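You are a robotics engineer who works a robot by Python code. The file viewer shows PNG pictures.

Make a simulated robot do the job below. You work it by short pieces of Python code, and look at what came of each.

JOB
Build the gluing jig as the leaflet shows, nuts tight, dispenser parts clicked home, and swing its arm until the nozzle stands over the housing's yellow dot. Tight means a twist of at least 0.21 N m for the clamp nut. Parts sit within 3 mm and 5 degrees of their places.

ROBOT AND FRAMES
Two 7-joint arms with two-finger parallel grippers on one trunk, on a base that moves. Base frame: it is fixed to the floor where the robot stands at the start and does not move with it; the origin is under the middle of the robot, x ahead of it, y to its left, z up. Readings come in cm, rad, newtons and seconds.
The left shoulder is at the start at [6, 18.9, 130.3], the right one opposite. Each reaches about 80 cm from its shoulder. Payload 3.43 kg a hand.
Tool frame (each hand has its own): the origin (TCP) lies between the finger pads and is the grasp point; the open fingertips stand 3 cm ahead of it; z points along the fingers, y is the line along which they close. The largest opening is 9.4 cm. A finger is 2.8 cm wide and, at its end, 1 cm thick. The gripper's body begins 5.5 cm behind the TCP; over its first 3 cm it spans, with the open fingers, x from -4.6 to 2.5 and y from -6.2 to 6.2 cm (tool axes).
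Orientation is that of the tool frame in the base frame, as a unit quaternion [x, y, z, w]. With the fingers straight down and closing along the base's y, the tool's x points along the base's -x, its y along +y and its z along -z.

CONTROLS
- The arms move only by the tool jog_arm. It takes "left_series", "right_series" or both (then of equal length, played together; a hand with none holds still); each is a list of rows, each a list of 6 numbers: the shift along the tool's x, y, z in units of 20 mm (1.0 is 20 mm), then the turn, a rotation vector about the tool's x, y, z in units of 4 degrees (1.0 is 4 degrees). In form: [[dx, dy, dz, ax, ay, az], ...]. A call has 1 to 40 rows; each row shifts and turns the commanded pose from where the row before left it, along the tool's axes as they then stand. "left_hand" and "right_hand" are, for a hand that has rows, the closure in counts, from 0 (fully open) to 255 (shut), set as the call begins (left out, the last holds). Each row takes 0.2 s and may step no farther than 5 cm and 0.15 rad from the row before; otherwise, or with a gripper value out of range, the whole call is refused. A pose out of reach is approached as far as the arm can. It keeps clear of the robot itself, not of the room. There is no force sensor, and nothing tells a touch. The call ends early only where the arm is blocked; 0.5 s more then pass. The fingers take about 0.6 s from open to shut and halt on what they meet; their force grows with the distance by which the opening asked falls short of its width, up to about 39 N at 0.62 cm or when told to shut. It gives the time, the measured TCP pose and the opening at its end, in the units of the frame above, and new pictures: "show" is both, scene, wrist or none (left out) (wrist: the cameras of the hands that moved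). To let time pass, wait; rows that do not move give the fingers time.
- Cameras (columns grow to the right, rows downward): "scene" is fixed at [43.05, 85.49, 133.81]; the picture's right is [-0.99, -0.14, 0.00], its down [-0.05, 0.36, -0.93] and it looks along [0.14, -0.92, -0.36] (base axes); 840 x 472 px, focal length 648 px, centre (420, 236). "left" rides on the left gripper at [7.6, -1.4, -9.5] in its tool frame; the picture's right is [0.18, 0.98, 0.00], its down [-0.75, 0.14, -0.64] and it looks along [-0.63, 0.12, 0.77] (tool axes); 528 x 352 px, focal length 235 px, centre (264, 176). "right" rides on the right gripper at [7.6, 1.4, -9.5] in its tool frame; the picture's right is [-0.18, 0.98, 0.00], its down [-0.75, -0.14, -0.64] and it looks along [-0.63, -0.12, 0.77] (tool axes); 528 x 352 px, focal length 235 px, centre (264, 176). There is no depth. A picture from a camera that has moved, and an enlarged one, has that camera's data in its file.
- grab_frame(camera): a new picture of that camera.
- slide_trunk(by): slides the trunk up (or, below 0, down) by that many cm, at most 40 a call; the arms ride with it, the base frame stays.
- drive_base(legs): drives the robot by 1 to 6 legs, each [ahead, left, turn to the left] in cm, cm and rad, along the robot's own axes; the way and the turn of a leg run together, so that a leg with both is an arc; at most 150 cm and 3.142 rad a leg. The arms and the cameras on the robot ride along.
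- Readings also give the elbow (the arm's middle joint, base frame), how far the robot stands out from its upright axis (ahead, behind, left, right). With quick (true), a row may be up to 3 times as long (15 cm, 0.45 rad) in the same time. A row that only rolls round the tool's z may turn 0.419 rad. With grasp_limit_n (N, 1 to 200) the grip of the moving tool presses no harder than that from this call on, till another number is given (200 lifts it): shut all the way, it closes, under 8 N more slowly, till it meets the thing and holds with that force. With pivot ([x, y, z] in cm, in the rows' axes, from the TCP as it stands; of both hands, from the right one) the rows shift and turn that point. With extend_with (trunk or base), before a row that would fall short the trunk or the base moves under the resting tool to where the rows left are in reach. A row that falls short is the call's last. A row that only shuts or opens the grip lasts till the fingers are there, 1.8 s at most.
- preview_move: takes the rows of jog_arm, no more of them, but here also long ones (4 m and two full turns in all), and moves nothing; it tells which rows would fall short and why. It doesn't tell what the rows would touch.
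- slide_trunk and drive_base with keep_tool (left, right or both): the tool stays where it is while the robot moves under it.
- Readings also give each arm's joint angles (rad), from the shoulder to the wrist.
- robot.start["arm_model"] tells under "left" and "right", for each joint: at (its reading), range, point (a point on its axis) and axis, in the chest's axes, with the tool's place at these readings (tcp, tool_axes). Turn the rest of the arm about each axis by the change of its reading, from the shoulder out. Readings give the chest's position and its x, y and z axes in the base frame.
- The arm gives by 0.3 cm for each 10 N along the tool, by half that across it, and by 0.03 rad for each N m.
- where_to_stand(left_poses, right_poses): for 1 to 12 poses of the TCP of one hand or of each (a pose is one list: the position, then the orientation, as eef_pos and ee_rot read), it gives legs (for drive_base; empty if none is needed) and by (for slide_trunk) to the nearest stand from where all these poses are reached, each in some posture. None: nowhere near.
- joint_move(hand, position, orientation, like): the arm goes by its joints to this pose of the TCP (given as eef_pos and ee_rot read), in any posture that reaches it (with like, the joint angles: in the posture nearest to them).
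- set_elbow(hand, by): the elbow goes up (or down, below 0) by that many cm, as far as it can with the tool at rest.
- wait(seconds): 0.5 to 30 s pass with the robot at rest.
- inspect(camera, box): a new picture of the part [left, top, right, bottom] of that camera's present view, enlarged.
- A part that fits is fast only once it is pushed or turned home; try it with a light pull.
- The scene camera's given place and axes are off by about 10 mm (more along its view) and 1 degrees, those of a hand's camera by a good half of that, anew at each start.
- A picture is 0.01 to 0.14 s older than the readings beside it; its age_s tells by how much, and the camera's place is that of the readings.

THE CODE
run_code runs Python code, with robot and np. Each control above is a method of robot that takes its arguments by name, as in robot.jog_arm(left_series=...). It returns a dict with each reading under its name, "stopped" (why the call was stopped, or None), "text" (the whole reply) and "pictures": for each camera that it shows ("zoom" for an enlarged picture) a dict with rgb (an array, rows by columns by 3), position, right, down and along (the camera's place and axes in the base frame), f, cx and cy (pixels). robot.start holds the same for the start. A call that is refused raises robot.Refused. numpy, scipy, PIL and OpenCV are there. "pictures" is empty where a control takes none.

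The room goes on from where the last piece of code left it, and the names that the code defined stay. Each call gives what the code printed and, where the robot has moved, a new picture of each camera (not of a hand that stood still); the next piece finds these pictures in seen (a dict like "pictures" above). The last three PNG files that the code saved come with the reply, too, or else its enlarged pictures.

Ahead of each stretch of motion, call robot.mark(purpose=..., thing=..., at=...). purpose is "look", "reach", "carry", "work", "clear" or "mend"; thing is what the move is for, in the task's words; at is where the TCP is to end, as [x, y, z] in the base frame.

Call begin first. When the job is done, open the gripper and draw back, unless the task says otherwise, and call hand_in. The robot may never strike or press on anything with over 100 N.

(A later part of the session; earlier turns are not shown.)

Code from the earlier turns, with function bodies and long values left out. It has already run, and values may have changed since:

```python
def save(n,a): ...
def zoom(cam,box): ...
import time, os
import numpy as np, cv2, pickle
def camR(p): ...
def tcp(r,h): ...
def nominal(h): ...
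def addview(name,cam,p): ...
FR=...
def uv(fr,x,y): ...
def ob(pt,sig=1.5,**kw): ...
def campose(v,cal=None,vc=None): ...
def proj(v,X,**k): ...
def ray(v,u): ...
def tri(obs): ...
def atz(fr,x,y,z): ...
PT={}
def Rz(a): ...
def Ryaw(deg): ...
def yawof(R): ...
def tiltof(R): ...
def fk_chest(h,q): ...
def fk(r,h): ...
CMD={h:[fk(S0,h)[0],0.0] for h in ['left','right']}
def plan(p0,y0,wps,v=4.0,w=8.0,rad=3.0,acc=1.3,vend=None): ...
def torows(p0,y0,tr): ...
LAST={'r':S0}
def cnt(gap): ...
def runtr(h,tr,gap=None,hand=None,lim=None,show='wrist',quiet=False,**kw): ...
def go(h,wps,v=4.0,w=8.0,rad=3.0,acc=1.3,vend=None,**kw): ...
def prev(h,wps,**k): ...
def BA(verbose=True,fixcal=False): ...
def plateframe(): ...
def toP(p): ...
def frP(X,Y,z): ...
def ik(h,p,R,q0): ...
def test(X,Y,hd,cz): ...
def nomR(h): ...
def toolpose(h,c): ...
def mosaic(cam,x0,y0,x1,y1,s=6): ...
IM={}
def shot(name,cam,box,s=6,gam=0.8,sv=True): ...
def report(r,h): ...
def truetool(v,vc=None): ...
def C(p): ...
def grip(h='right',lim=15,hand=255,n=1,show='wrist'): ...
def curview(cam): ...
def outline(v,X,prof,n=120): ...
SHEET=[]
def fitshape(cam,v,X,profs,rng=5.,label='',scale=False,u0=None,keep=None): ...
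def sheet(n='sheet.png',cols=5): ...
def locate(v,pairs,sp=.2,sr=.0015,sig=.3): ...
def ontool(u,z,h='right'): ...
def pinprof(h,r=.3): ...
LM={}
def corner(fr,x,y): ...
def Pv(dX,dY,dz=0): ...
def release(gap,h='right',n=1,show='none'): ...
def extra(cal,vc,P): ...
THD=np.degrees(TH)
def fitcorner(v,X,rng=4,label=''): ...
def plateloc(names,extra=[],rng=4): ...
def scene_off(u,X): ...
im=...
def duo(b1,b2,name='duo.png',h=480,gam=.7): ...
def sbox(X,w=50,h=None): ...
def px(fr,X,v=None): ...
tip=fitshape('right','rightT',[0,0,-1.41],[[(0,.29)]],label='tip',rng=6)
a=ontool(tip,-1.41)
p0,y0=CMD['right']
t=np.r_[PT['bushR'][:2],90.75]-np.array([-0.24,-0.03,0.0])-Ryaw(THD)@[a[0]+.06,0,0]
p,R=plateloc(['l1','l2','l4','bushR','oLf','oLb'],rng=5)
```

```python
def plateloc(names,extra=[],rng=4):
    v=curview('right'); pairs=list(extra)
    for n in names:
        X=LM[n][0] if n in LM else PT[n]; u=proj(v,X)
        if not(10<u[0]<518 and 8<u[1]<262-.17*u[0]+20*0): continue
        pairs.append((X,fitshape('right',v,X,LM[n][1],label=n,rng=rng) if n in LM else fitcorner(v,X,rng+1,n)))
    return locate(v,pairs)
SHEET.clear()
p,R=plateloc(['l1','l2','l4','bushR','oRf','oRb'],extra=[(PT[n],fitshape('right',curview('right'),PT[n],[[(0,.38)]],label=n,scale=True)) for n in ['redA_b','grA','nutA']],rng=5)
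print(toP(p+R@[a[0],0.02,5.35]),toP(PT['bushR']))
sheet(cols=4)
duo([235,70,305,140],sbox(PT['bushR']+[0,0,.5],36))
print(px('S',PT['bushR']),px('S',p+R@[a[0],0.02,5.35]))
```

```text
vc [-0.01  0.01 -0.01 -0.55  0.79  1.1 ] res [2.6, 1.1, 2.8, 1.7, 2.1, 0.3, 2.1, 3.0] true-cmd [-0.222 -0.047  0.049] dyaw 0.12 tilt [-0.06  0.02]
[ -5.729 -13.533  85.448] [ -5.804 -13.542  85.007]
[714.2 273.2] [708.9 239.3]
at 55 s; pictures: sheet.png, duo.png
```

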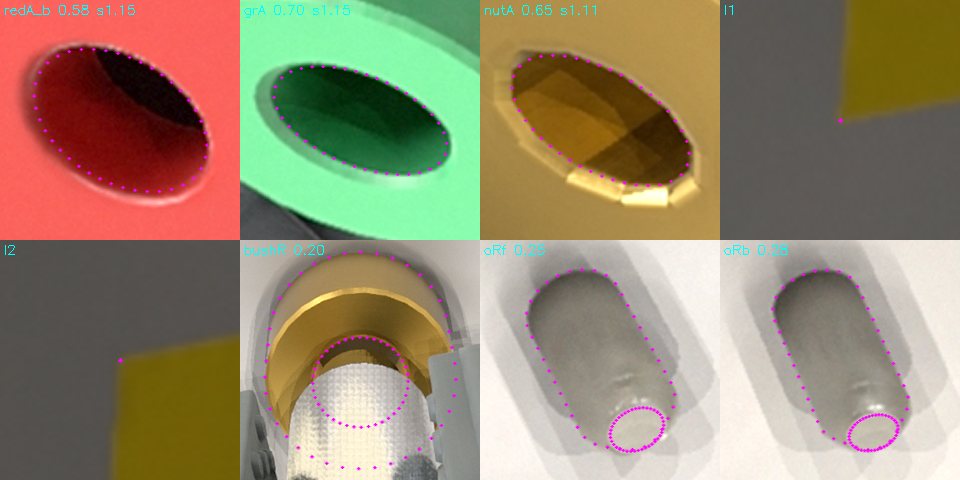

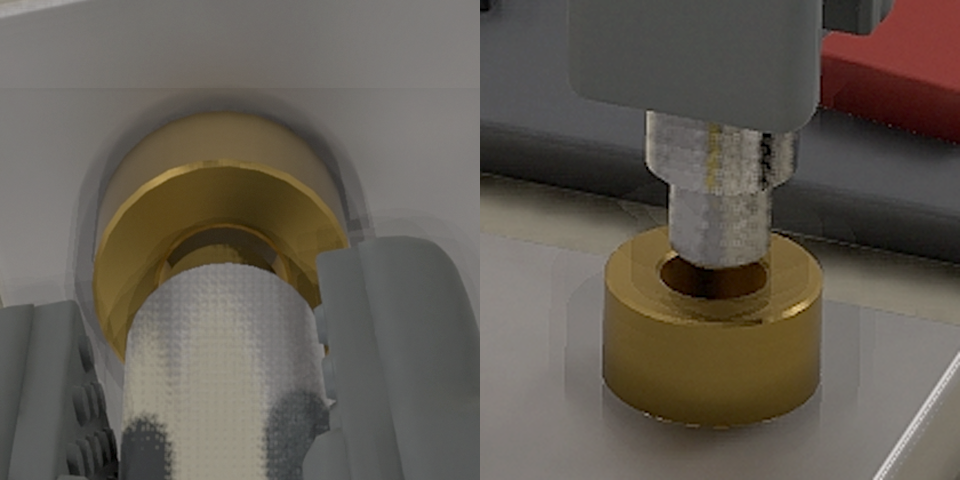

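```python
p0,y0=CMD['right']; t=p0+Pv(0.06,0,-.15)
r=go('right',[(*t,y0,.05),(t[0],t[1],p0[2]-1.85,y0)],v=.5,acc=.3)
duo([235,70,305,140],sbox(PT['bushR']+[0,0,.5],36))
# block sizes from the earlier views
for nm,h1,h2,cs in [('A','orA1','orA2',[('M4',889,651),('M4',1027,654),('M4',1022,694),('M4',890,691)]),('B','orB2','orB1',[('M4',486,440),('M4',541,424),('M4',599,544),('M4',549,557)])]:
    c=(PT[h1]+PT[h2])/2; d=PT[h2]-PT[h1]; an=np.arctan2(d[1],d[0]); print(nm,c,np.degrees(an),np.linalg.norm(d),[(Rz(an).T@(atz(*q,c[2])-c))[:2].round(2) for q in cs])
print('green r',np.linalg.norm(atz('M4',477,349,PT['grB'][2])-PT['grB']))
```

```text
t=56.5 cmd [48.93 -6.11 88.9 ] -14.4 | read-cmd [-0.28 -0.21  0.61] gap 1.74 chestz 130.5 | cam-cmd [-0.38 -0.01  0.55] dyaw 0.11 tilt [ 0.08 -0.1 ] 
A [ 64.298 -38.719  85.594] 62.47130760383502 3.0160726489895313 [array([-2.8 ,  1.01]), array([2.59, 1.05]), array([ 2.68, -0.98]), array([-2.61, -1.01])]
B [ 50.208 -49.041  85.595] -7.139543257256734 3.011373330215579 [array([-2.57, -0.97]), array([-2.54,  1.09]), array([2.63, 1.01]), array([ 2.58, -0.96])]
green r 0.9900241380166643
at 56 s; pictures: scene, right, duo.png
```

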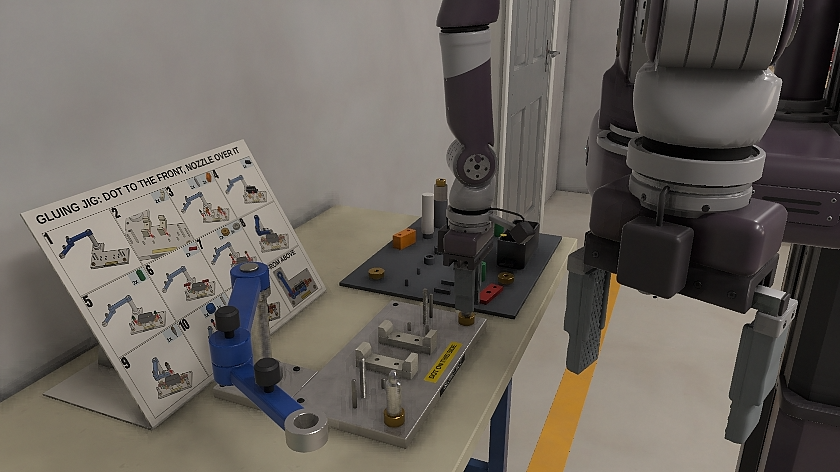

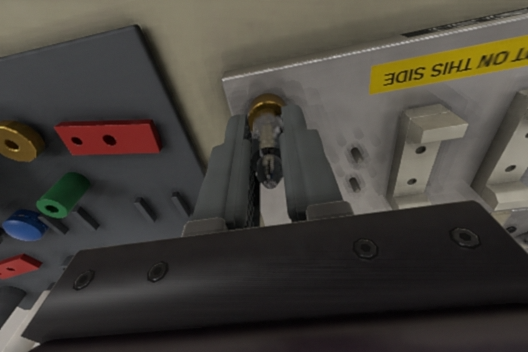

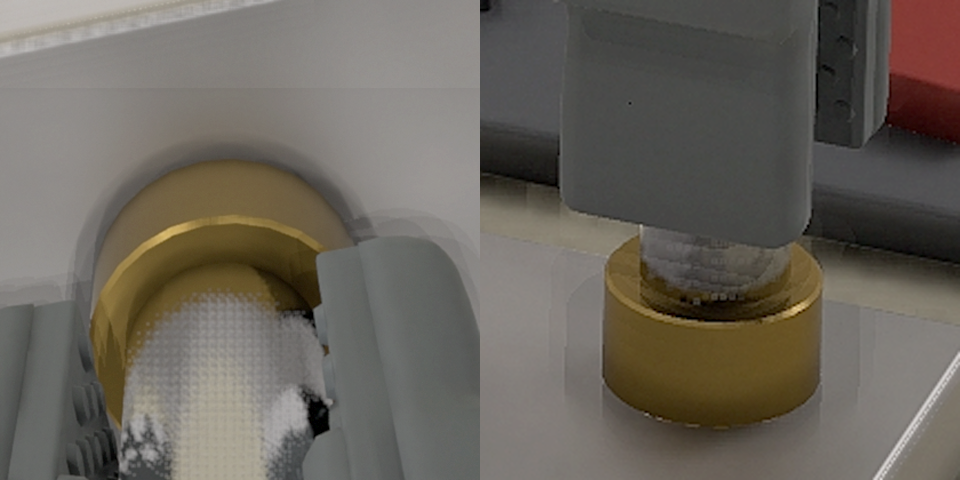

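```python
p0,y0=CMD['right']
robot.mark(purpose='clear',thing='second locating pin',at=[p0[0],p0[1],96])
release(3.2)
go('right',[(p0[0],p0[1],p0[2]+.6,y0)],v=1,acc=1,show='none',quiet=True) if False else None
cO=(PT['orA1']+PT['orA2'])/2; t=np.r_[cO[:2],87.3]-np.array([-0.24,-0.15,0.08]); yO=-27.5
robot.mark(purpose='reach',thing='first orange block',at=list(t))
tr=plan(p0,y0,[(p0[0],p0[1],98,y0,3),(t[0],t[1],98,yO,3),(*t,yO)],vend=.7)
r=runtr('right',tr,gap=6.3)
hs=[fitshape('right','rightT',[0,y,1.7],[[(0,.355)]],label='hole',scale=True,rng=7) for y in (1.5,-1.5)]
for z in (1.6,1.7):
    a,b=[ontool(u,z) for u in hs]; print(z,a,b,np.linalg.norm(a-b))
sheet()
duo([180,70,360,200],sbox(cO+[0,0,2.5],70))
```

```text
t=60.9 cmd [ 64.54 -38.57  87.22] -27.5 | read-cmd [-0.25 -0.2   0.1 ] gap 6.26 chestz 130.55 | cam-cmd [-0.19 -0.12  0.02] dyaw -0.13 tilt [-0.24 -0.01] 
1.6 [0.062 1.672 1.6  ] [ 0.053 -1.343  1.6  ] 3.0143706215824237
1.7 [-0.001  1.678  1.7  ] [-0.01  -1.364  1.7  ] 3.042214542749782
at 61 s; pictures: scene, right, sheet.png, duo.png
```

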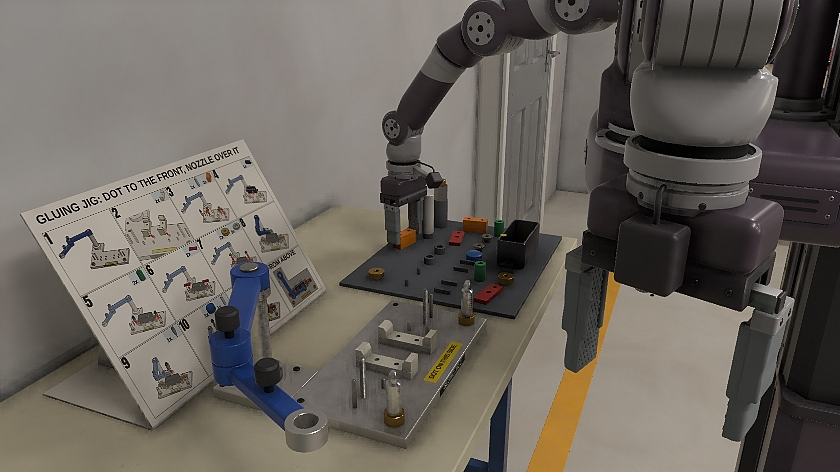

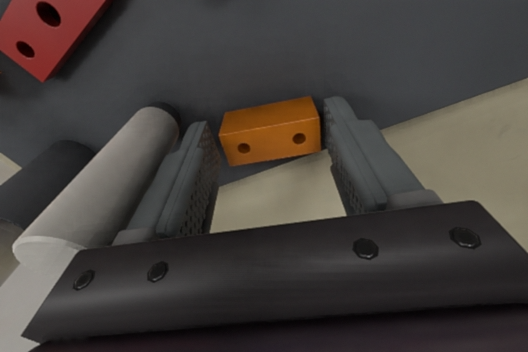

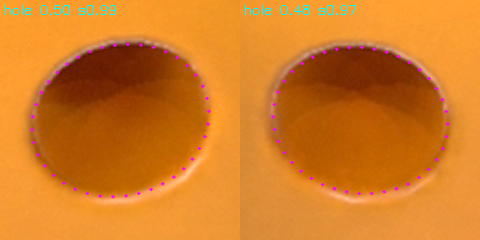

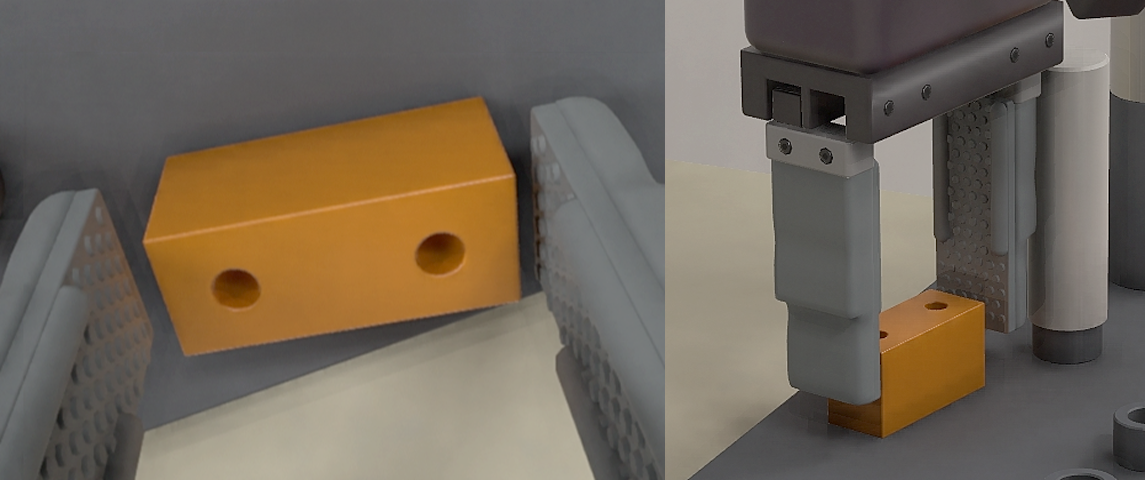

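```python
r=grip(lim=15,show='none')
p0,y0=CMD['right']; Y90=THD-90
t=frP(0,-7.68,89.85)-np.array([-0.2,-0.01,0.03])
robot.mark(purpose='carry',thing='first orange block',at=list(frP(0,-7.68,88.1)))
r=go('right',[(p0[0],p0[1],97.5,y0,3),(t[0],t[1],97,Y90,3),(*t,Y90)],vend=.7)
v=curview('right'); print({n:proj(v,LM[n][0]).round().tolist() for n in LM})
shot('G1','right',[130,20,400,230],4); duo(None,sbox(frP(0,-7.68,85.5),50))
```

```text
t=62.1 cmd [ 64.54 -38.57  87.22] -27.5 | read-cmd [-0.19 -0.09 -0.07] gap 5.16 chestz 130.55 
t=66.2 cmd [55.99 -1.91 89.82] -104.4 | read-cmd [-0.21 -0.25  0.12] gap 5.16 chestz 130.45 | cam-cmd [-0.3  -0.21  0.13] dyaw 0.06 tilt [-0.13  0.1 ] 
{'cLf': [172.0, -165.0], 'oLf': [91.0, -463.0], 'cRf': [227.0, 46.0], 'oRf': [245.0, 118.0], 'cLb': [252.0, -193.0], 'oLb': [210.0, -526.0], 'cRb': [281.0, 34.0], 'oRb': [291.0, 110.0], 'studL': [-10984.0, -51173.0], 'gpL': [-18122.0, -88456.0], 'bushL': [-648.0, -1656.0], 'studR': [278.0, 196.0], 'gpR': [282.0, 201.0], 'bushR': [212.0, 191.0]}
at 66 s; pictures: scene, right, G1.png, duo.png
```

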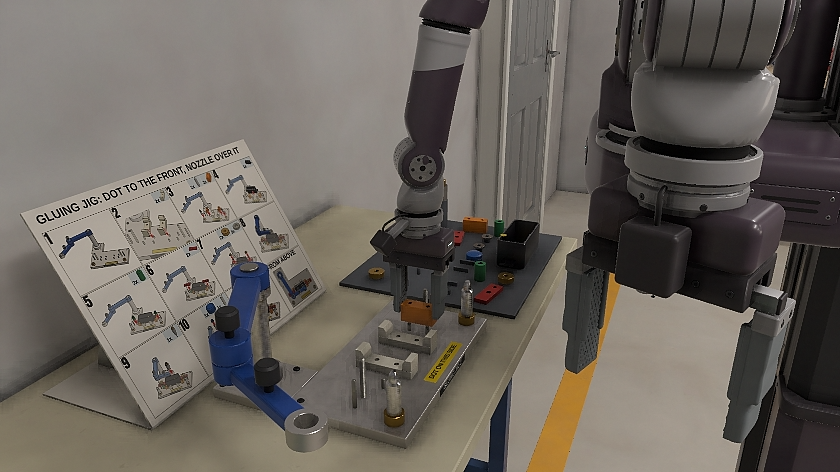

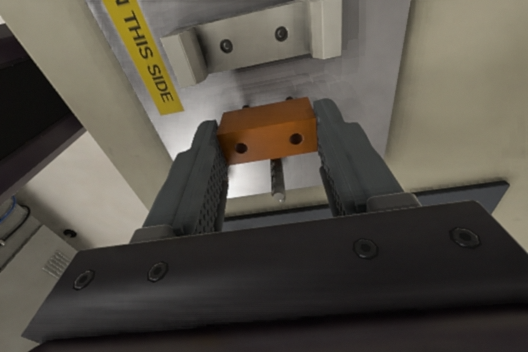

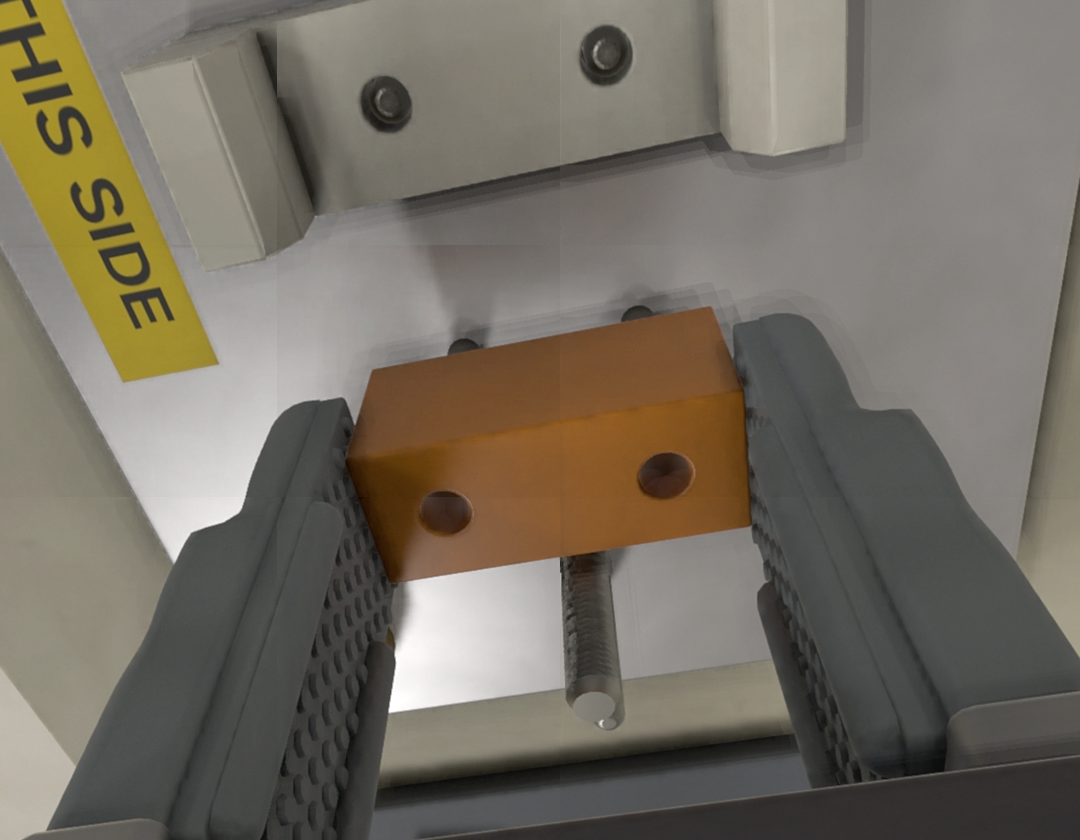

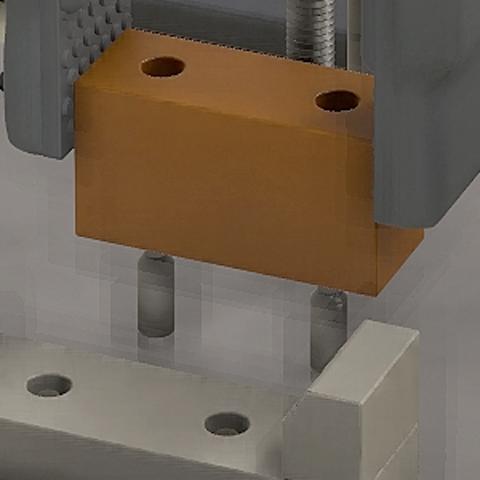

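```python
for n in ['cRf','cRb','cLf','cLb']: LM[n]=(LM[n][0],[[(0,.16)]])
p,R=plateloc(['l1','l2','cRf','cRb','studR'],rng=4)
def trifit(X,profs,label='',rng=5,scale=False):
    v=curview('right'); u1=fitshape('right',v,X,profs,rng=rng,label=label,scale=scale); u2=fitshape('scene','scene0',X,profs,rng=2.5,label=label+'S')
    Y=tri([(v,u1),('scene0',u2)]); return Y,[round(float(np.linalg.norm(proj(a,Y)-u)*6),1) for a,u in [(v,u1),('scene0',u2)]],u1
for y in (1.5,-1.5):
    Y,e,u=trifit(p+R@[0,y,1.65],[[(0,.355)]],'hole'); print(toP(Y),e,R.T@(Y-p))
def tri2(**kw):
    o=[uv(fr,*xy) for fr,xy in kw.items()]; Y=tri(o); return Y
print('bottom corners',toP(tri2(G1=(711,308),S=(76,235))),toP(tri2(G1=(373,370),S=(376,296))),'top',toP(tri2(G1=(744,390),S=(77,84))))
sheet()
```

```text
vc [-0.02 -0.05 -0.08 -0.21 -0.56 -0.6 ] res [0.4, 0.2, 0.6, 0.3, 1.6] true-cmd [-0.325 -0.261  0.042] dyaw 0.02 tilt [-0.1   0.09]
[ 1.455 -7.854 88.281] [0.2, 0.1] [0.098 1.517 1.578]
[-1.538 -7.856 88.284] [0.3, 0.1] [ 0.098 -1.476  1.581]
bottom corners [ 2.547 -6.865 85.517] [-2.621 -6.834 85.551] top [ 2.538 -6.865 88.218]
at 66 s; pictures: sheet.png
```

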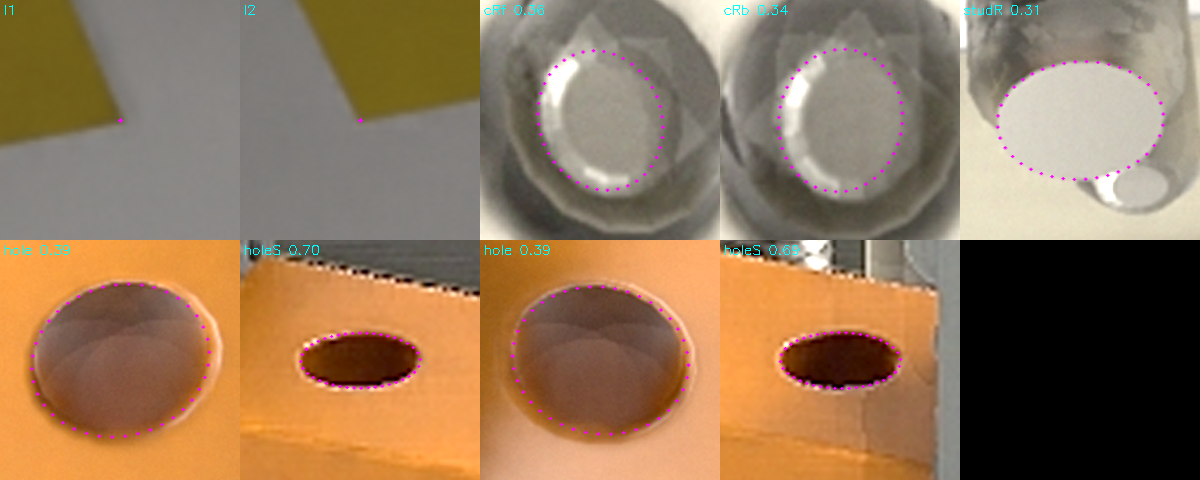

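```python
def lower(dX,dY,dz,dyaw=0,v=.5,first=.1,**k):
    p0,y0=CMD['right']; t=p0+Pv(dX,dY,-first)
    tr=np.vstack([np.r_[t,y0+dyaw],plan(t,y0+dyaw,[(t[0],t[1],p0[2]-dz,y0+dyaw)],v=v,acc=.3)])
    return runtr('right',tr,**k)
r=lower(.04,.17,1.97)
p,R=plateloc(['l1','l2','cRf','cRb','studR'],rng=4); SHEET.clear()
for y in (1.5,-1.5):
    Y,e,u=trifit(p+R@[.1,y,1.58],[[(0,.355)]],'hole'); print(toP(Y),e,R.T@(Y-p))
SHEET.clear()
duo(None,sbox(frP(0,-7.68,85),50),h=360)
```

```text
t=67.6 cmd [56.07 -1.75 87.85] -104.4 | read-cmd [-0.18 -0.28  0.28] gap 5.16 chestz 130.5 | cam-cmd [-0.23 -0.19  0.11] dyaw 0.12 tilt [-0.2 -0.1] 
vc [-0.1  -0.   -0.05 -0.    0.28  0.23] res [0.4, 0.6, 2.7, 2.2] true-cmd [-0.33  -0.194  0.061] dyaw 0.13 tilt [-0.21 -0.1 ]
[ 1.459 -7.588 86.402] [1.4, 0.5] [0.133 1.504 1.504]
[-1.521 -7.606 86.389] [1.6, 0.6] [ 0.121 -1.475  1.526]
at 68 s; pictures: scene, right, duo.png
```

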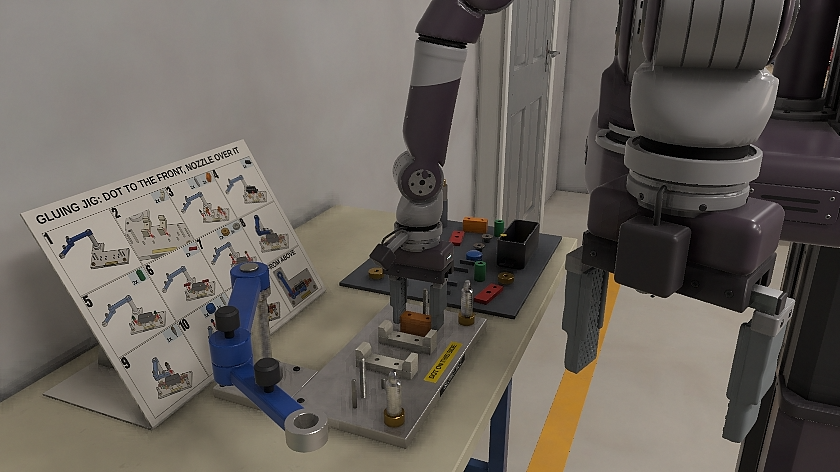

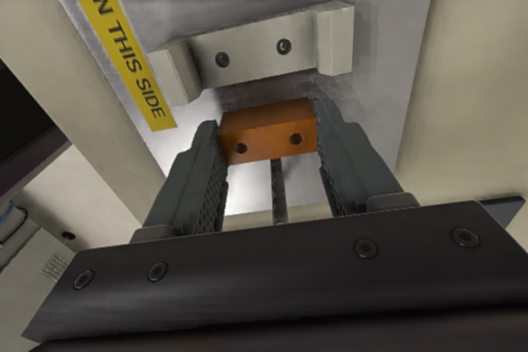

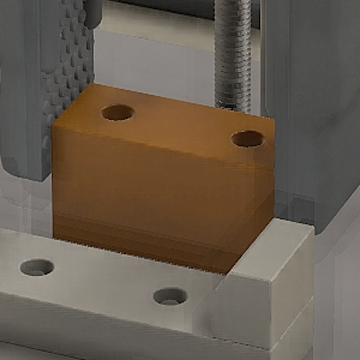

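```python
p0,y0=CMD['right']
robot.mark(purpose='clear',thing='first orange block',at=[p0[0],p0[1],96])
release(6.05)
cO=(PT['orB1']+PT['orB2'])/2; t=np.r_[cO[:2],87.2]-np.array([-0.28,-0.25,0.05]); yO=-97.1
robot.mark(purpose='reach',thing='second orange block',at=list(t))
r=go('right',[(p0[0],p0[1],97,y0,3),(t[0],t[1],97,yO,3),(t[0],t[1],89.4,yO)],vend=.9)
v=curview('right')
def trayloc(items,rng=6):
    v=curview('right'); pairs=[]
    for n,rad in items:
        u=proj(v,PT[n])
        if 10<u[0]<518 and 8<u[1]<262-.17*u[0]: pairs.append((PT[n],fitshape('right',v,PT[n],[[(0,x)] for x in np.atleast_1d(rad)],label=n,rng=rng)))
    return locate(v,pairs)
p,R=trayloc([('orB1',.355),('orB2',.355),('redB_b',.46),('redB_s',.355),('wpegA',.22),('wpegB',.22)])
print(R.T@(cO-p)); sheet(cols=6)
```

```text
t=73.0 cmd [ 50.49 -48.79  89.4 ] -97.1 | read-cmd [-0.3  -0.07  0.09] gap 6.05 chestz 130.42 | cam-cmd [-0.26 -0.09  0.11] dyaw -0.18 tilt [-0.01 -0.  ] 
vc [-0.17 -0.24 -0.14 -0.37 -0.02 -1.07] res [1.2, 1.8, 3.7, 14.8] true-cmd [-0.435 -0.332 -0.027] dyaw -0.24 tilt [-0.01 -0.02]
[0.102 0.144 3.779]
at 73 s; pictures: scene, right, sheet.png
```

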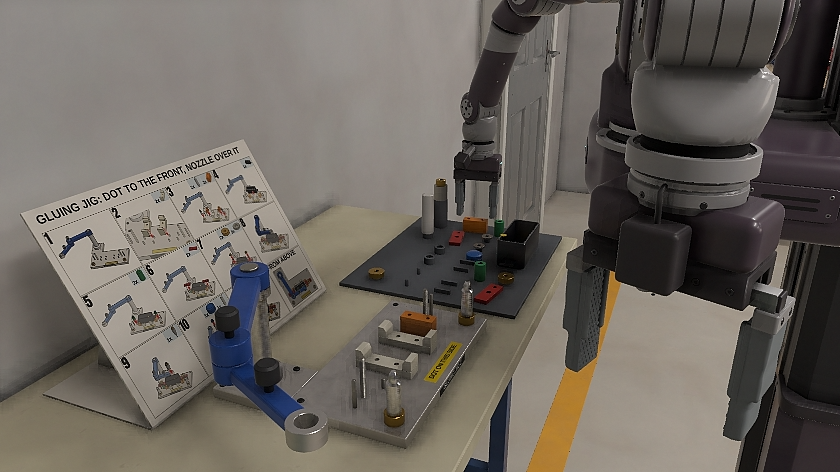

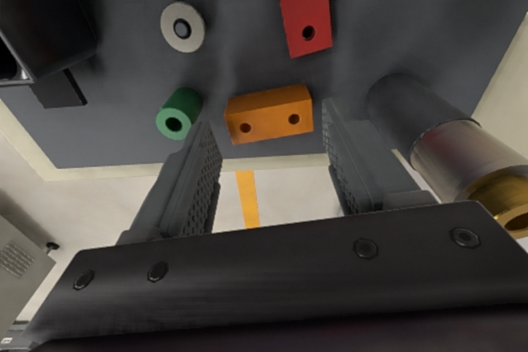

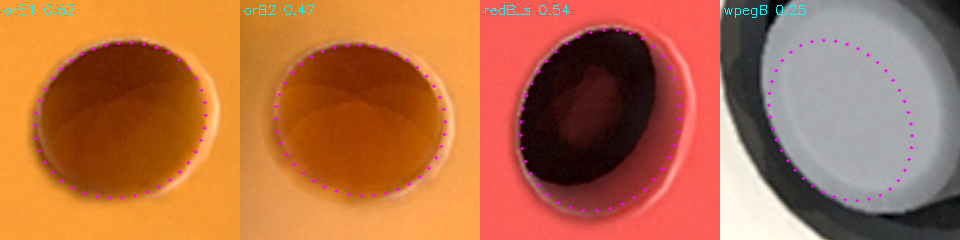

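```python
p0,y0=CMD['right']; t=p0+R@[0.10,0.144,2.18]
go('right',[(t[0],t[1],p0[2]-.4,y0,.1),(*t,y0+.2)],v=1,acc=.5,show='none')
r=grip(lim=15,show='none')
p0,y0=CMD['right']
t=frP(0,7.68,89.8)-np.array([-0.33,-0.15,0.03])
robot.mark(purpose='carry',thing='second orange block',at=list(frP(0,7.68,88.1)))
r=go('right',[(p0[0],p0[1],97.5,y0,3),(t[0],t[1],97,Y90,3),(*t,Y90)],vend=.7)
p,R=plateloc(['l1','l2','l3','l4','cLf','cLb','studL','gpL','studR'],rng=4)
for y in (1.5,-1.5):
    Y,e,u=trifit(p+R@[0,y,1.6],[[(0,.355)]],'hole'); print(toP(Y),e,R.T@(Y-p))
sheet(cols=6)
duo(None,sbox(frP(0,7.68,86),60),h=360)
```

```text
t=74.1 cmd [ 50.64 -48.71  87.22] -96.9 | read-cmd [-0.2  -0.15  0.17] gap 6.05 chestz 130.42 
t=75.3 cmd [ 50.64 -48.71  87.22] -96.9 | read-cmd [-0.25 -0.11  0.13] gap 5.21 chestz 130.42 
t=81.1 cmd [59.94 13.11 89.77] -104.4 | read-cmd [-0.21 -0.21  0.12] gap 5.21 chestz 130.57 | cam-cmd [-0.25 -0.05 -0.01] dyaw -0.15 tilt [-0.23 -0.18] 
Traceback (most recent call last):
  File "code44", line 9, in <module>
    p,R=plateloc(['l1','l2','l3','l4','cLf','cLb','studL','gpL','studR'],rng=4)
        ~~~~~~~~^^^^^^^^^^^^^^^^^^^^^^^^^^^^^^^^^^^^^^^^^^^^^^^^^^^^^^^^^^^^^^^
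  File "code37", line 7, in plateloc
    pairs.append((X,fitshape('right',v,X,LM[n][1],label=n,rng=rng) if n in LM else fitcorner(v,X,rng+1,n)))
                                                                                   ~~~~~~~~~^^^^^^^^^^^^^
  File "code33", line 12, in fitcorner
    q=P[np.argmin(P@b)].astype(np.float32)
        ~~~~~~~~~^^^^^
ValueError: attempt to get argmin of an empty sequence
at 81 s; pictures: scene, right, 434_zoom.png
```

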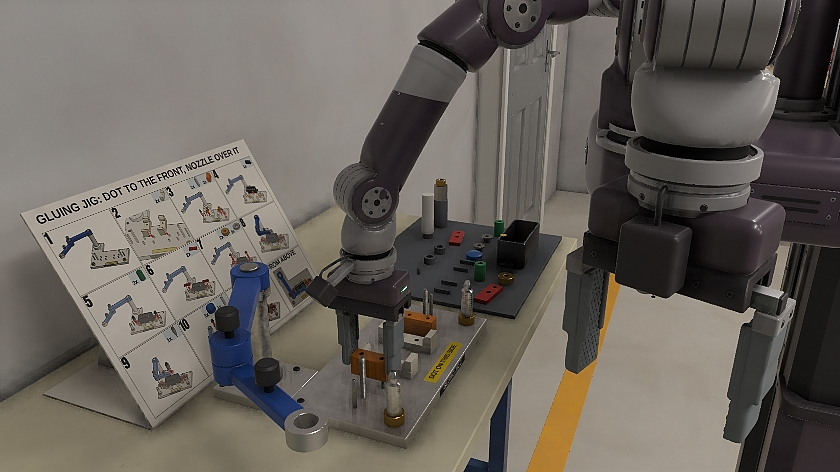

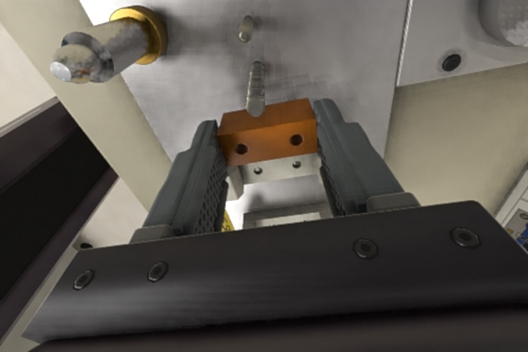

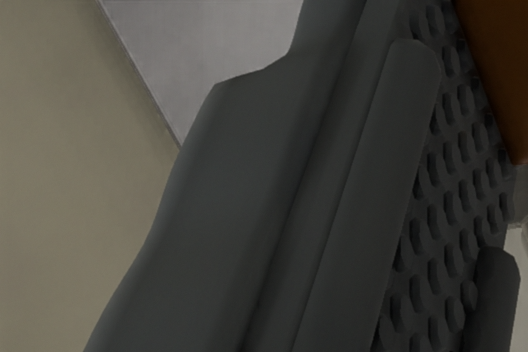

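```python
def visible(v,X,m=.25):
    p,R=truetool(v); c=campose('rightT')[0]; q=R.T@(X-p); g=LAST['r']['right_finger_gap']/2
    u=proj(v,X)
    if (X-campose(v)[0])@campose(v)[1][:,2]<2 or not(8<u[0]<520 and 7<u[1]<268-.17*u[0]+ (u[0]-80)*.04): return False
    S=c+np.linspace(0,1,300)[:,None]*(q-c); th=np.where(S[:,2]>.4,1.15,1.6)
    return not np.any((abs(S[:,0])<1.4+m)&(abs(S[:,1])>g-m)&(abs(S[:,1])<g+th+m)&(S[:,2]<3+m)&(S[:,2]>-5.5))
def plateloc(names,extra=[],rng=4):
    v=curview('right'); pairs=list(extra); used=[]
    for n in names:
        X=LM[n][0] if n in LM else PT[n]
        if not visible(v,X): continue
        try: pairs.append((X,fitshape('right',v,X,LM[n][1],label=n,rng=rng) if n in LM else fitcorner(v,X,rng+1,n))); used.append(n)
        except ValueError: pass
    print(used,end=' ')
    return locate(v,pairs)
SHEET.clear()
p,R=plateloc(['l1','l2','l3','l4','cLf','cLb','studL','gpL','bushL'],rng=4)
for y in (1.5,-1.5):
    Y,e,u=trifit(p+R@[0,y,1.6],[[(0,.355)]],'hole'); print(toP(Y),e,R.T@(Y-p))
sheet(cols=5)
duo(None,sbox(frP(0,7.68,86),60),h=360)
```

```text
['cLf', 'cLb', 'studL', 'gpL', 'bushL'] vc [-0.02 -0.02 -0.04 -0.31 -1.25  0.95] res [2.2, 1.8, 0.5, 3.4, 1.5] true-cmd [-0.245 -0.08  -0.052] dyaw -0.1 tilt [-0.16 -0.2 ]
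[ 1.577  7.837 88.209] [0.4, 0.1] [0.077 1.515 1.507]
[-1.407  7.846 88.204] [0.0, 0.0] [ 0.081 -1.469  1.517]
at 81 s; pictures: sheet.png, duo.png
```

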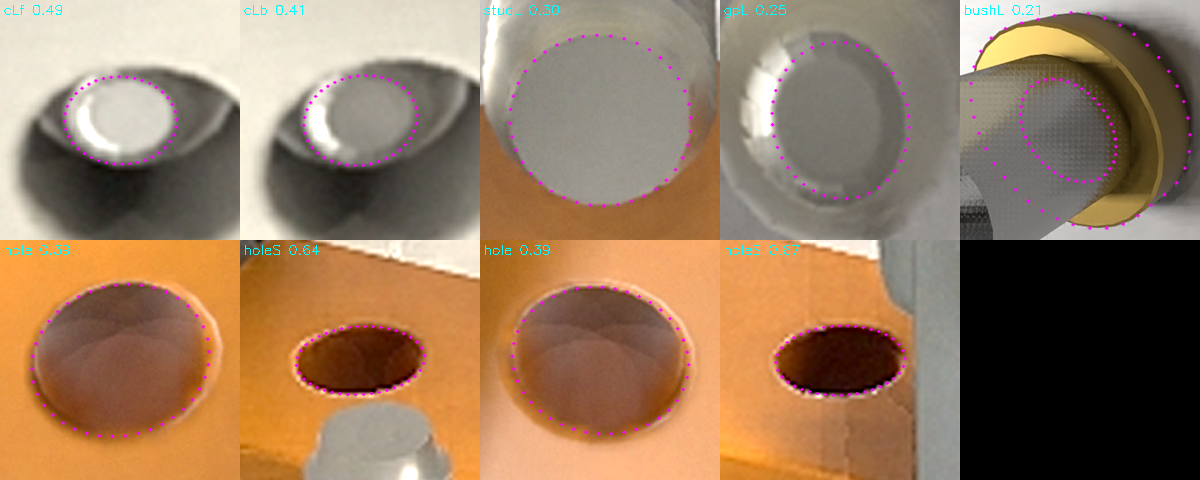

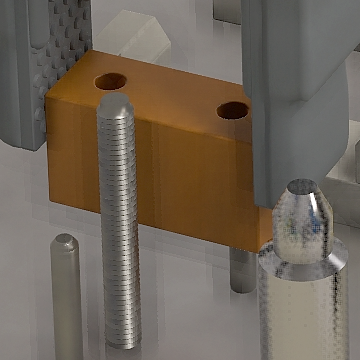

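```python
r=lower(-.075,-.15,1.93)
p,R=plateloc(['cLf','cLb','studL','gpL','bushL'],rng=4)
for y in (1.5,-1.5):
    Y,e,u=trifit(p+R@[0.08,y,1.52],[[(0,.355)]],'hole'); print(toP(Y),e,R.T@(Y-p))
SHEET.clear()
duo(None,sbox(frP(0,7.68,85),60),h=360)
# housing on the tray
print('tab',tri2(MT=(1100,597),MR=(843,379),MLt=(562,114)),tri2(MT=(1017,586),MR=(834,453),MLt=(557,233)))
for z in (85.3,85.5): print(z,[atz(*q,z).round(2) for q in [('MR',313,352),('MR',317,428),('MR',843,379),('MR',834,453),('M4',460,82),('M4',487,168),('M4',1060,55)]])
print('boss',tri2(MR=(496,393),M4=(667,80)),tri2(MR=(662,401),M4=(851,42)))
for z in (88.2,88.4): print(z,[atz(*q,z).round(2) for q in [('MR',450,364),('MR',720,378),('MR',450,523),('MR',720,535),('MR',372,440),('MR',783,450),('MT',1085,475),('MT',1215,410),('MT',1055,392),('MT',1185,331)]])
```

```text
t=82.5 cmd [59.83 12.98 87.84] -104.4 | read-cmd [-0.24 -0.15  0.15] gap 5.21 chestz 130.58 | cam-cmd [-0.24 -0.09  0.17] dyaw -0.24 tilt [-0.1   0.03] 
['cLf', 'cLb', 'studL', 'gpL', 'bushL'] vc [-0.05 -0.   -0.13 -1.41 -0.69  2.78] res [2.6, 1.9, 1.1, 4.3, 0.8] true-cmd [-0.262 -0.118  0.052] dyaw -0.08 tilt [-0.07 -0.05]
[ 1.596  7.638 86.195] [13.8, 5.5] [0.065 1.614 1.695]
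[-1.489  7.671 86.42 ] [1.6, 0.7] [ 0.093 -1.471  1.473]
tab [ 41.65  -26.963  84.891] [ 44.218 -27.592  84.913]
85.3 [array([ 37.11, -43.83,  85.3 ]), array([ 39.7 , -44.58,  85.3 ]), array([ 41.38, -27.08,  85.3 ]), array([ 44.01, -27.63,  85.3 ]), array([ 37.28, -43.87,  85.3 ]), array([ 39.74, -44.55,  85.3 ]), array([ 44.14, -27.66,  85.3 ])]
85.5 [array([ 37.03, -43.77,  85.5 ]), array([ 39.61, -44.52,  85.5 ]), array([ 41.28, -27.1 ,  85.5 ]), array([ 43.9 , -27.65,  85.5 ]), array([ 37.24, -43.8 ,  85.5 ]), array([ 39.69, -44.48,  85.5 ]), array([ 44.07, -27.67,  85.5 ])]
boss [ 40.046 -38.531  84.407] [ 41.449 -33.101  84.348]
88.2 [array([ 37.13, -38.99,  88.2 ]), array([ 39.18, -31.01,  88.2 ]), array([ 42.49, -40.48,  88.2 ]), array([ 44.68, -31.83,  88.2 ]), array([ 39.11, -42.08,  88.2 ]), array([ 41.98, -29.41,  88.2 ]), array([ 42.32, -29.08,  88.2 ]), array([ 38.22, -35.41,  88.2 ]), array([ 43.42, -36.29,  88.2 ]), array([ 39.14, -42.91,  88.2 ])]
88.4 [array([ 37.05, -38.95,  88.4 ]), array([ 39.08, -31.01,  88.4 ]), array([ 42.38, -40.43,  88.4 ]), array([ 44.55, -31.82,  88.4 ]), array([ 39.02, -42.02,  88.4 ]), array([ 41.87, -29.41,  88.4 ]), array([ 42.32, -28.58,  88.4 ]), array([ 38.24, -34.88,  88.4 ]), array([ 43.42, -35.76,  88.4 ]), array([ 39.15, -42.35,  88.4 ])]
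at 83 s; pictures: scene, right, duo.png
```

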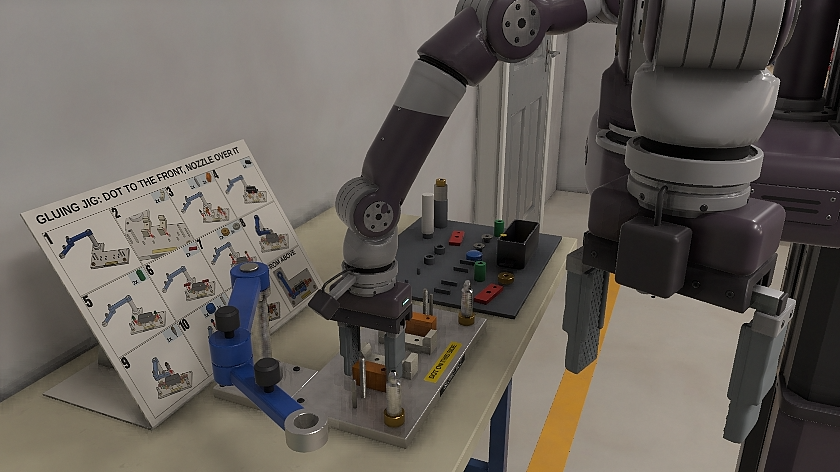

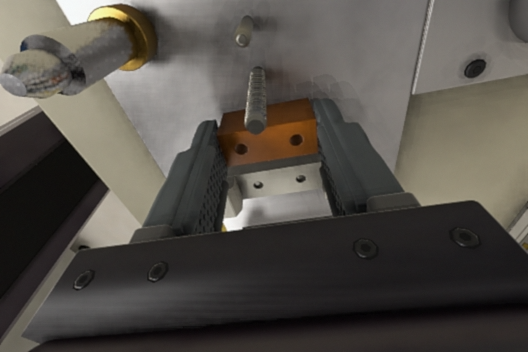

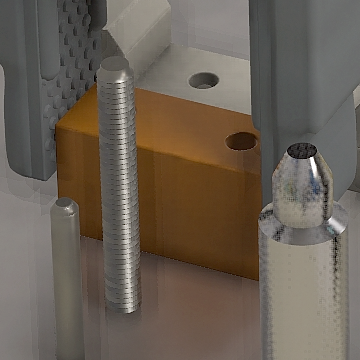

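```python
p0,y0=CMD['right']
robot.mark(purpose='clear',thing='second orange block',at=[p0[0],p0[1],96])
release(6.6)
cH=np.array([40.75,-35.82,88.35]); t=np.r_[cH[:2],88.85]-np.array([-0.3,-0.15,0.03]); yH=-104.5
robot.mark(purpose='reach',thing='housing',at=list(t))
r=go('right',[(p0[0],p0[1],97,y0,3),(t[0],t[1],97,yH,3),(*t,yH)],vend=.7)
shot('G1','right',[130,0,400,230],4); duo(None,sbox(cH-[0,0,2],70))
```

```text
t=88.0 cmd [ 41.05 -35.67  88.82] -104.5 | read-cmd [-0.29 -0.09  0.18] gap 6.6 chestz 130.57 | cam-cmd [-0.25 -0.14  0.1 ] dyaw -0.07 tilt [-0.15 -0.05]
at 88 s; pictures: scene, right, G1.png, duo.png
```

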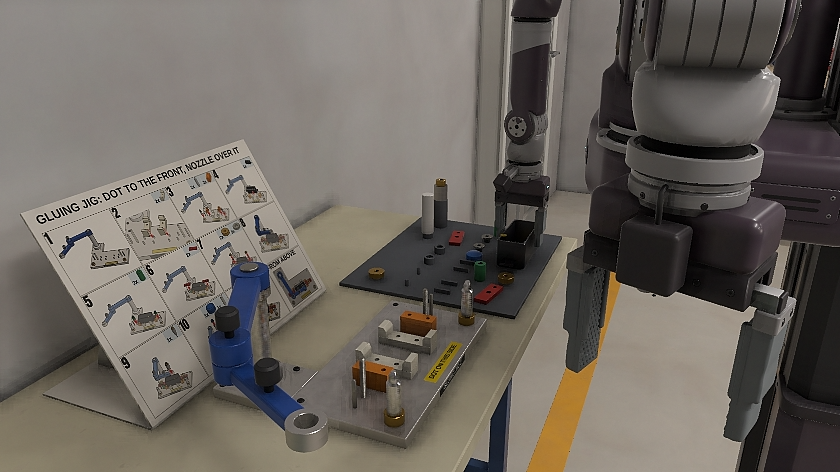

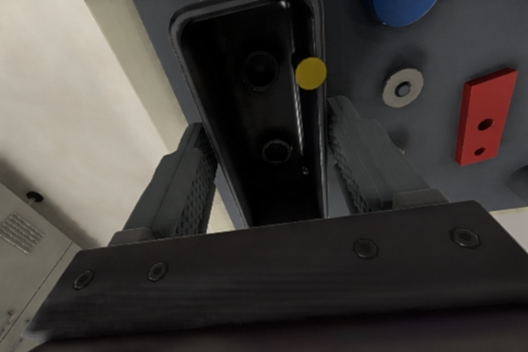

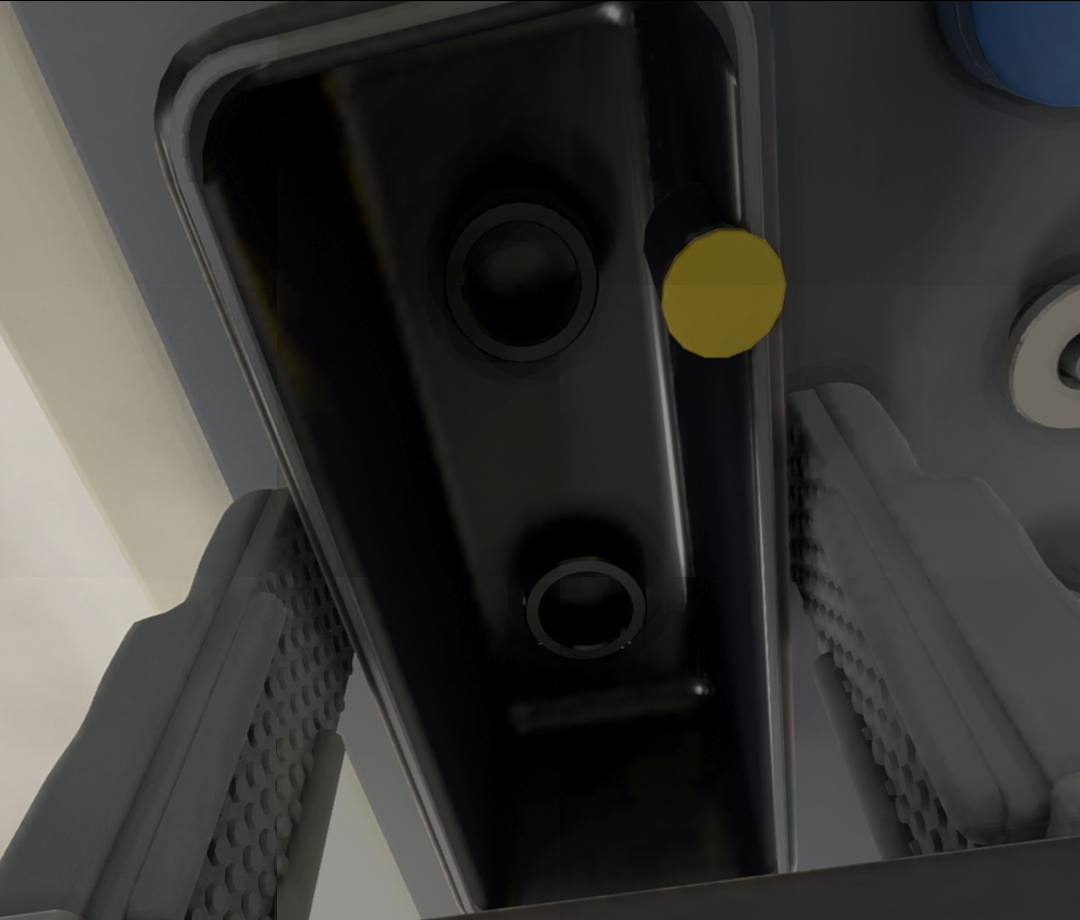

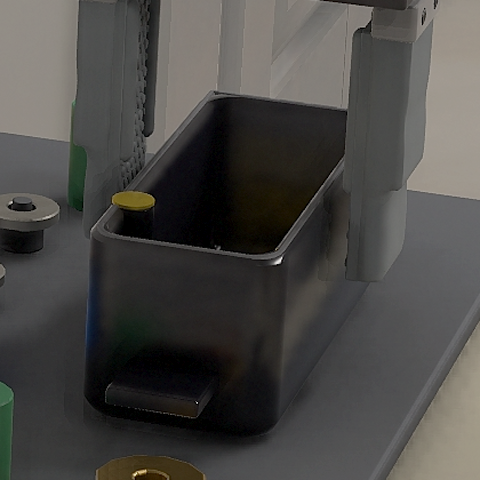

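```python
r=grip(lim=18)
PT['boss1']=np.array([40.046,-38.531,84.38]); PT['boss2']=np.array([41.449,-33.101,84.38])
p,R=trayloc([('redB_b',.47),('redB_s',.355)],rng=5)
hb=[fitshape('right','rightT',[x,0,4.47],[[(0,.72)],[(0,.93)]],label='boss',scale=True,rng=5) for x in (2.8,-2.8)]
ud=fitshape('right','rightT',[3.5,2.245,0.42],[[(0,.5)]],label='dot',scale=True,rng=6)
for z in (4.4,4.5,4.6):
    a,b=[ontool(u,z) for u in hb]; print(z,a,b,np.linalg.norm(a-b),'dot',ontool(ud,z-4.05))
sheet()
p0,y0=CMD['right']; t=frP(0,0,93.0)-np.array([-0.2,-0.02,0.03])
WP=[(p0[0],p0[1],99.5,y0,3),(p0[0]+5,p0[1]+7,100,y0+20,5),(t[0],t[1],99.5,THD+90,3),(*t,THD+90)]
prev('right',WP,w=8)
```

```text
t=88.9 cmd [ 41.05 -35.67  88.82] -104.5 | read-cmd [-0.3  -0.13  0.18] gap 5.57 chestz 130.57 | cam-cmd [-0.26 -0.17  0.11] dyaw -0.06 tilt [-0.25 -0.05] 
vc [-0.2  -0.09  0.05 -0.04  0.08 -0.33] res [0.9, 1.2] true-cmd [-0.457 -0.253  0.163] dyaw -0.08 tilt [-0.26 -0.05]
4.4 [3.05  0.058 4.4  ] [-2.46   0.044  4.4  ] 5.509880479678983 dot [3.657 2.202 0.35 ]
4.5 [3.022 0.051 4.5  ] [-2.529  0.037  4.5  ] 5.550317132543008 dot [3.624 2.214 0.45 ]
4.6 [2.994 0.044 4.6  ] [-2.597  0.03   4.6  ] 5.590753785407036 dot [3.591 2.226 0.55 ]
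29 rows: every row is in reach
at 89 s; pictures: scene, right, sheet.png
```

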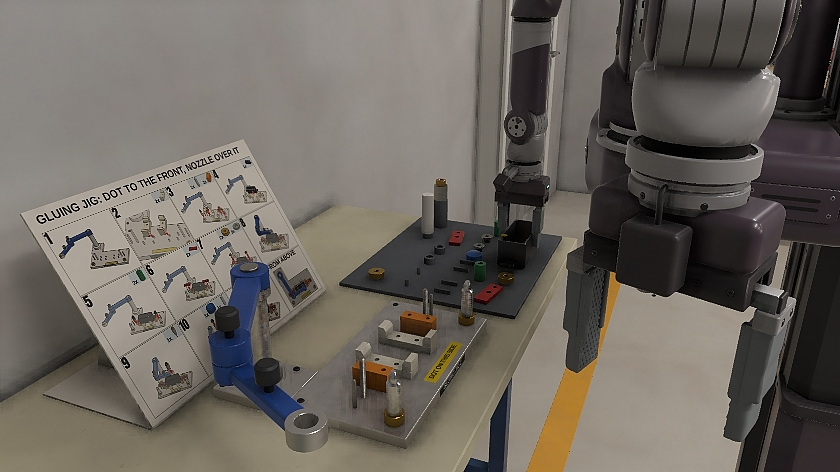

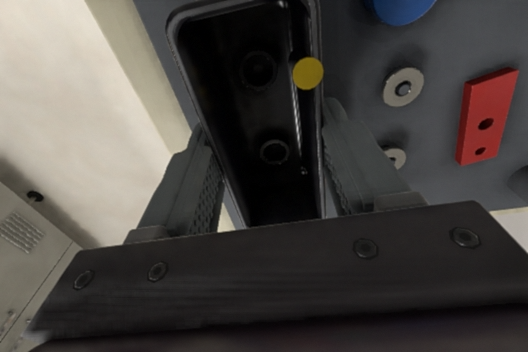

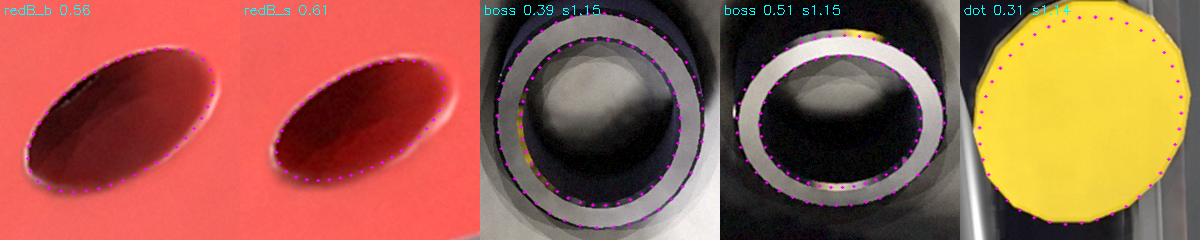

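```python
t=frP(0.03,0.2,93.1)-np.array([-0.2,-0.02,0.03])
WP=[(p0[0],p0[1],99.5,y0,3),(p0[0]+5,p0[1]+7,100,y0+20,5),(t[0],t[1],99.5,THD+90,3),(*t,THD+90)]
robot.mark(purpose='carry',thing='housing',at=list(frP(0,0.2,91)))
r=go('right',WP,vend=.7)
v=curview('right')
shot('G1','right',[100,0,500,230],3); duo(None,sbox(frP(0,0,88),90),h=540)
```

```text
t=95.3 cmd [57.98  5.73 93.07] 75.6 | read-cmd [-0.22 -0.14  0.15] gap 5.53 chestz 130.87 | cam-cmd [-0.13 -0.25  0.11] dyaw -0.18 tilt [-0.25 -0.02]
at 95 s; pictures: scene, right, G1.png, duo.png
```

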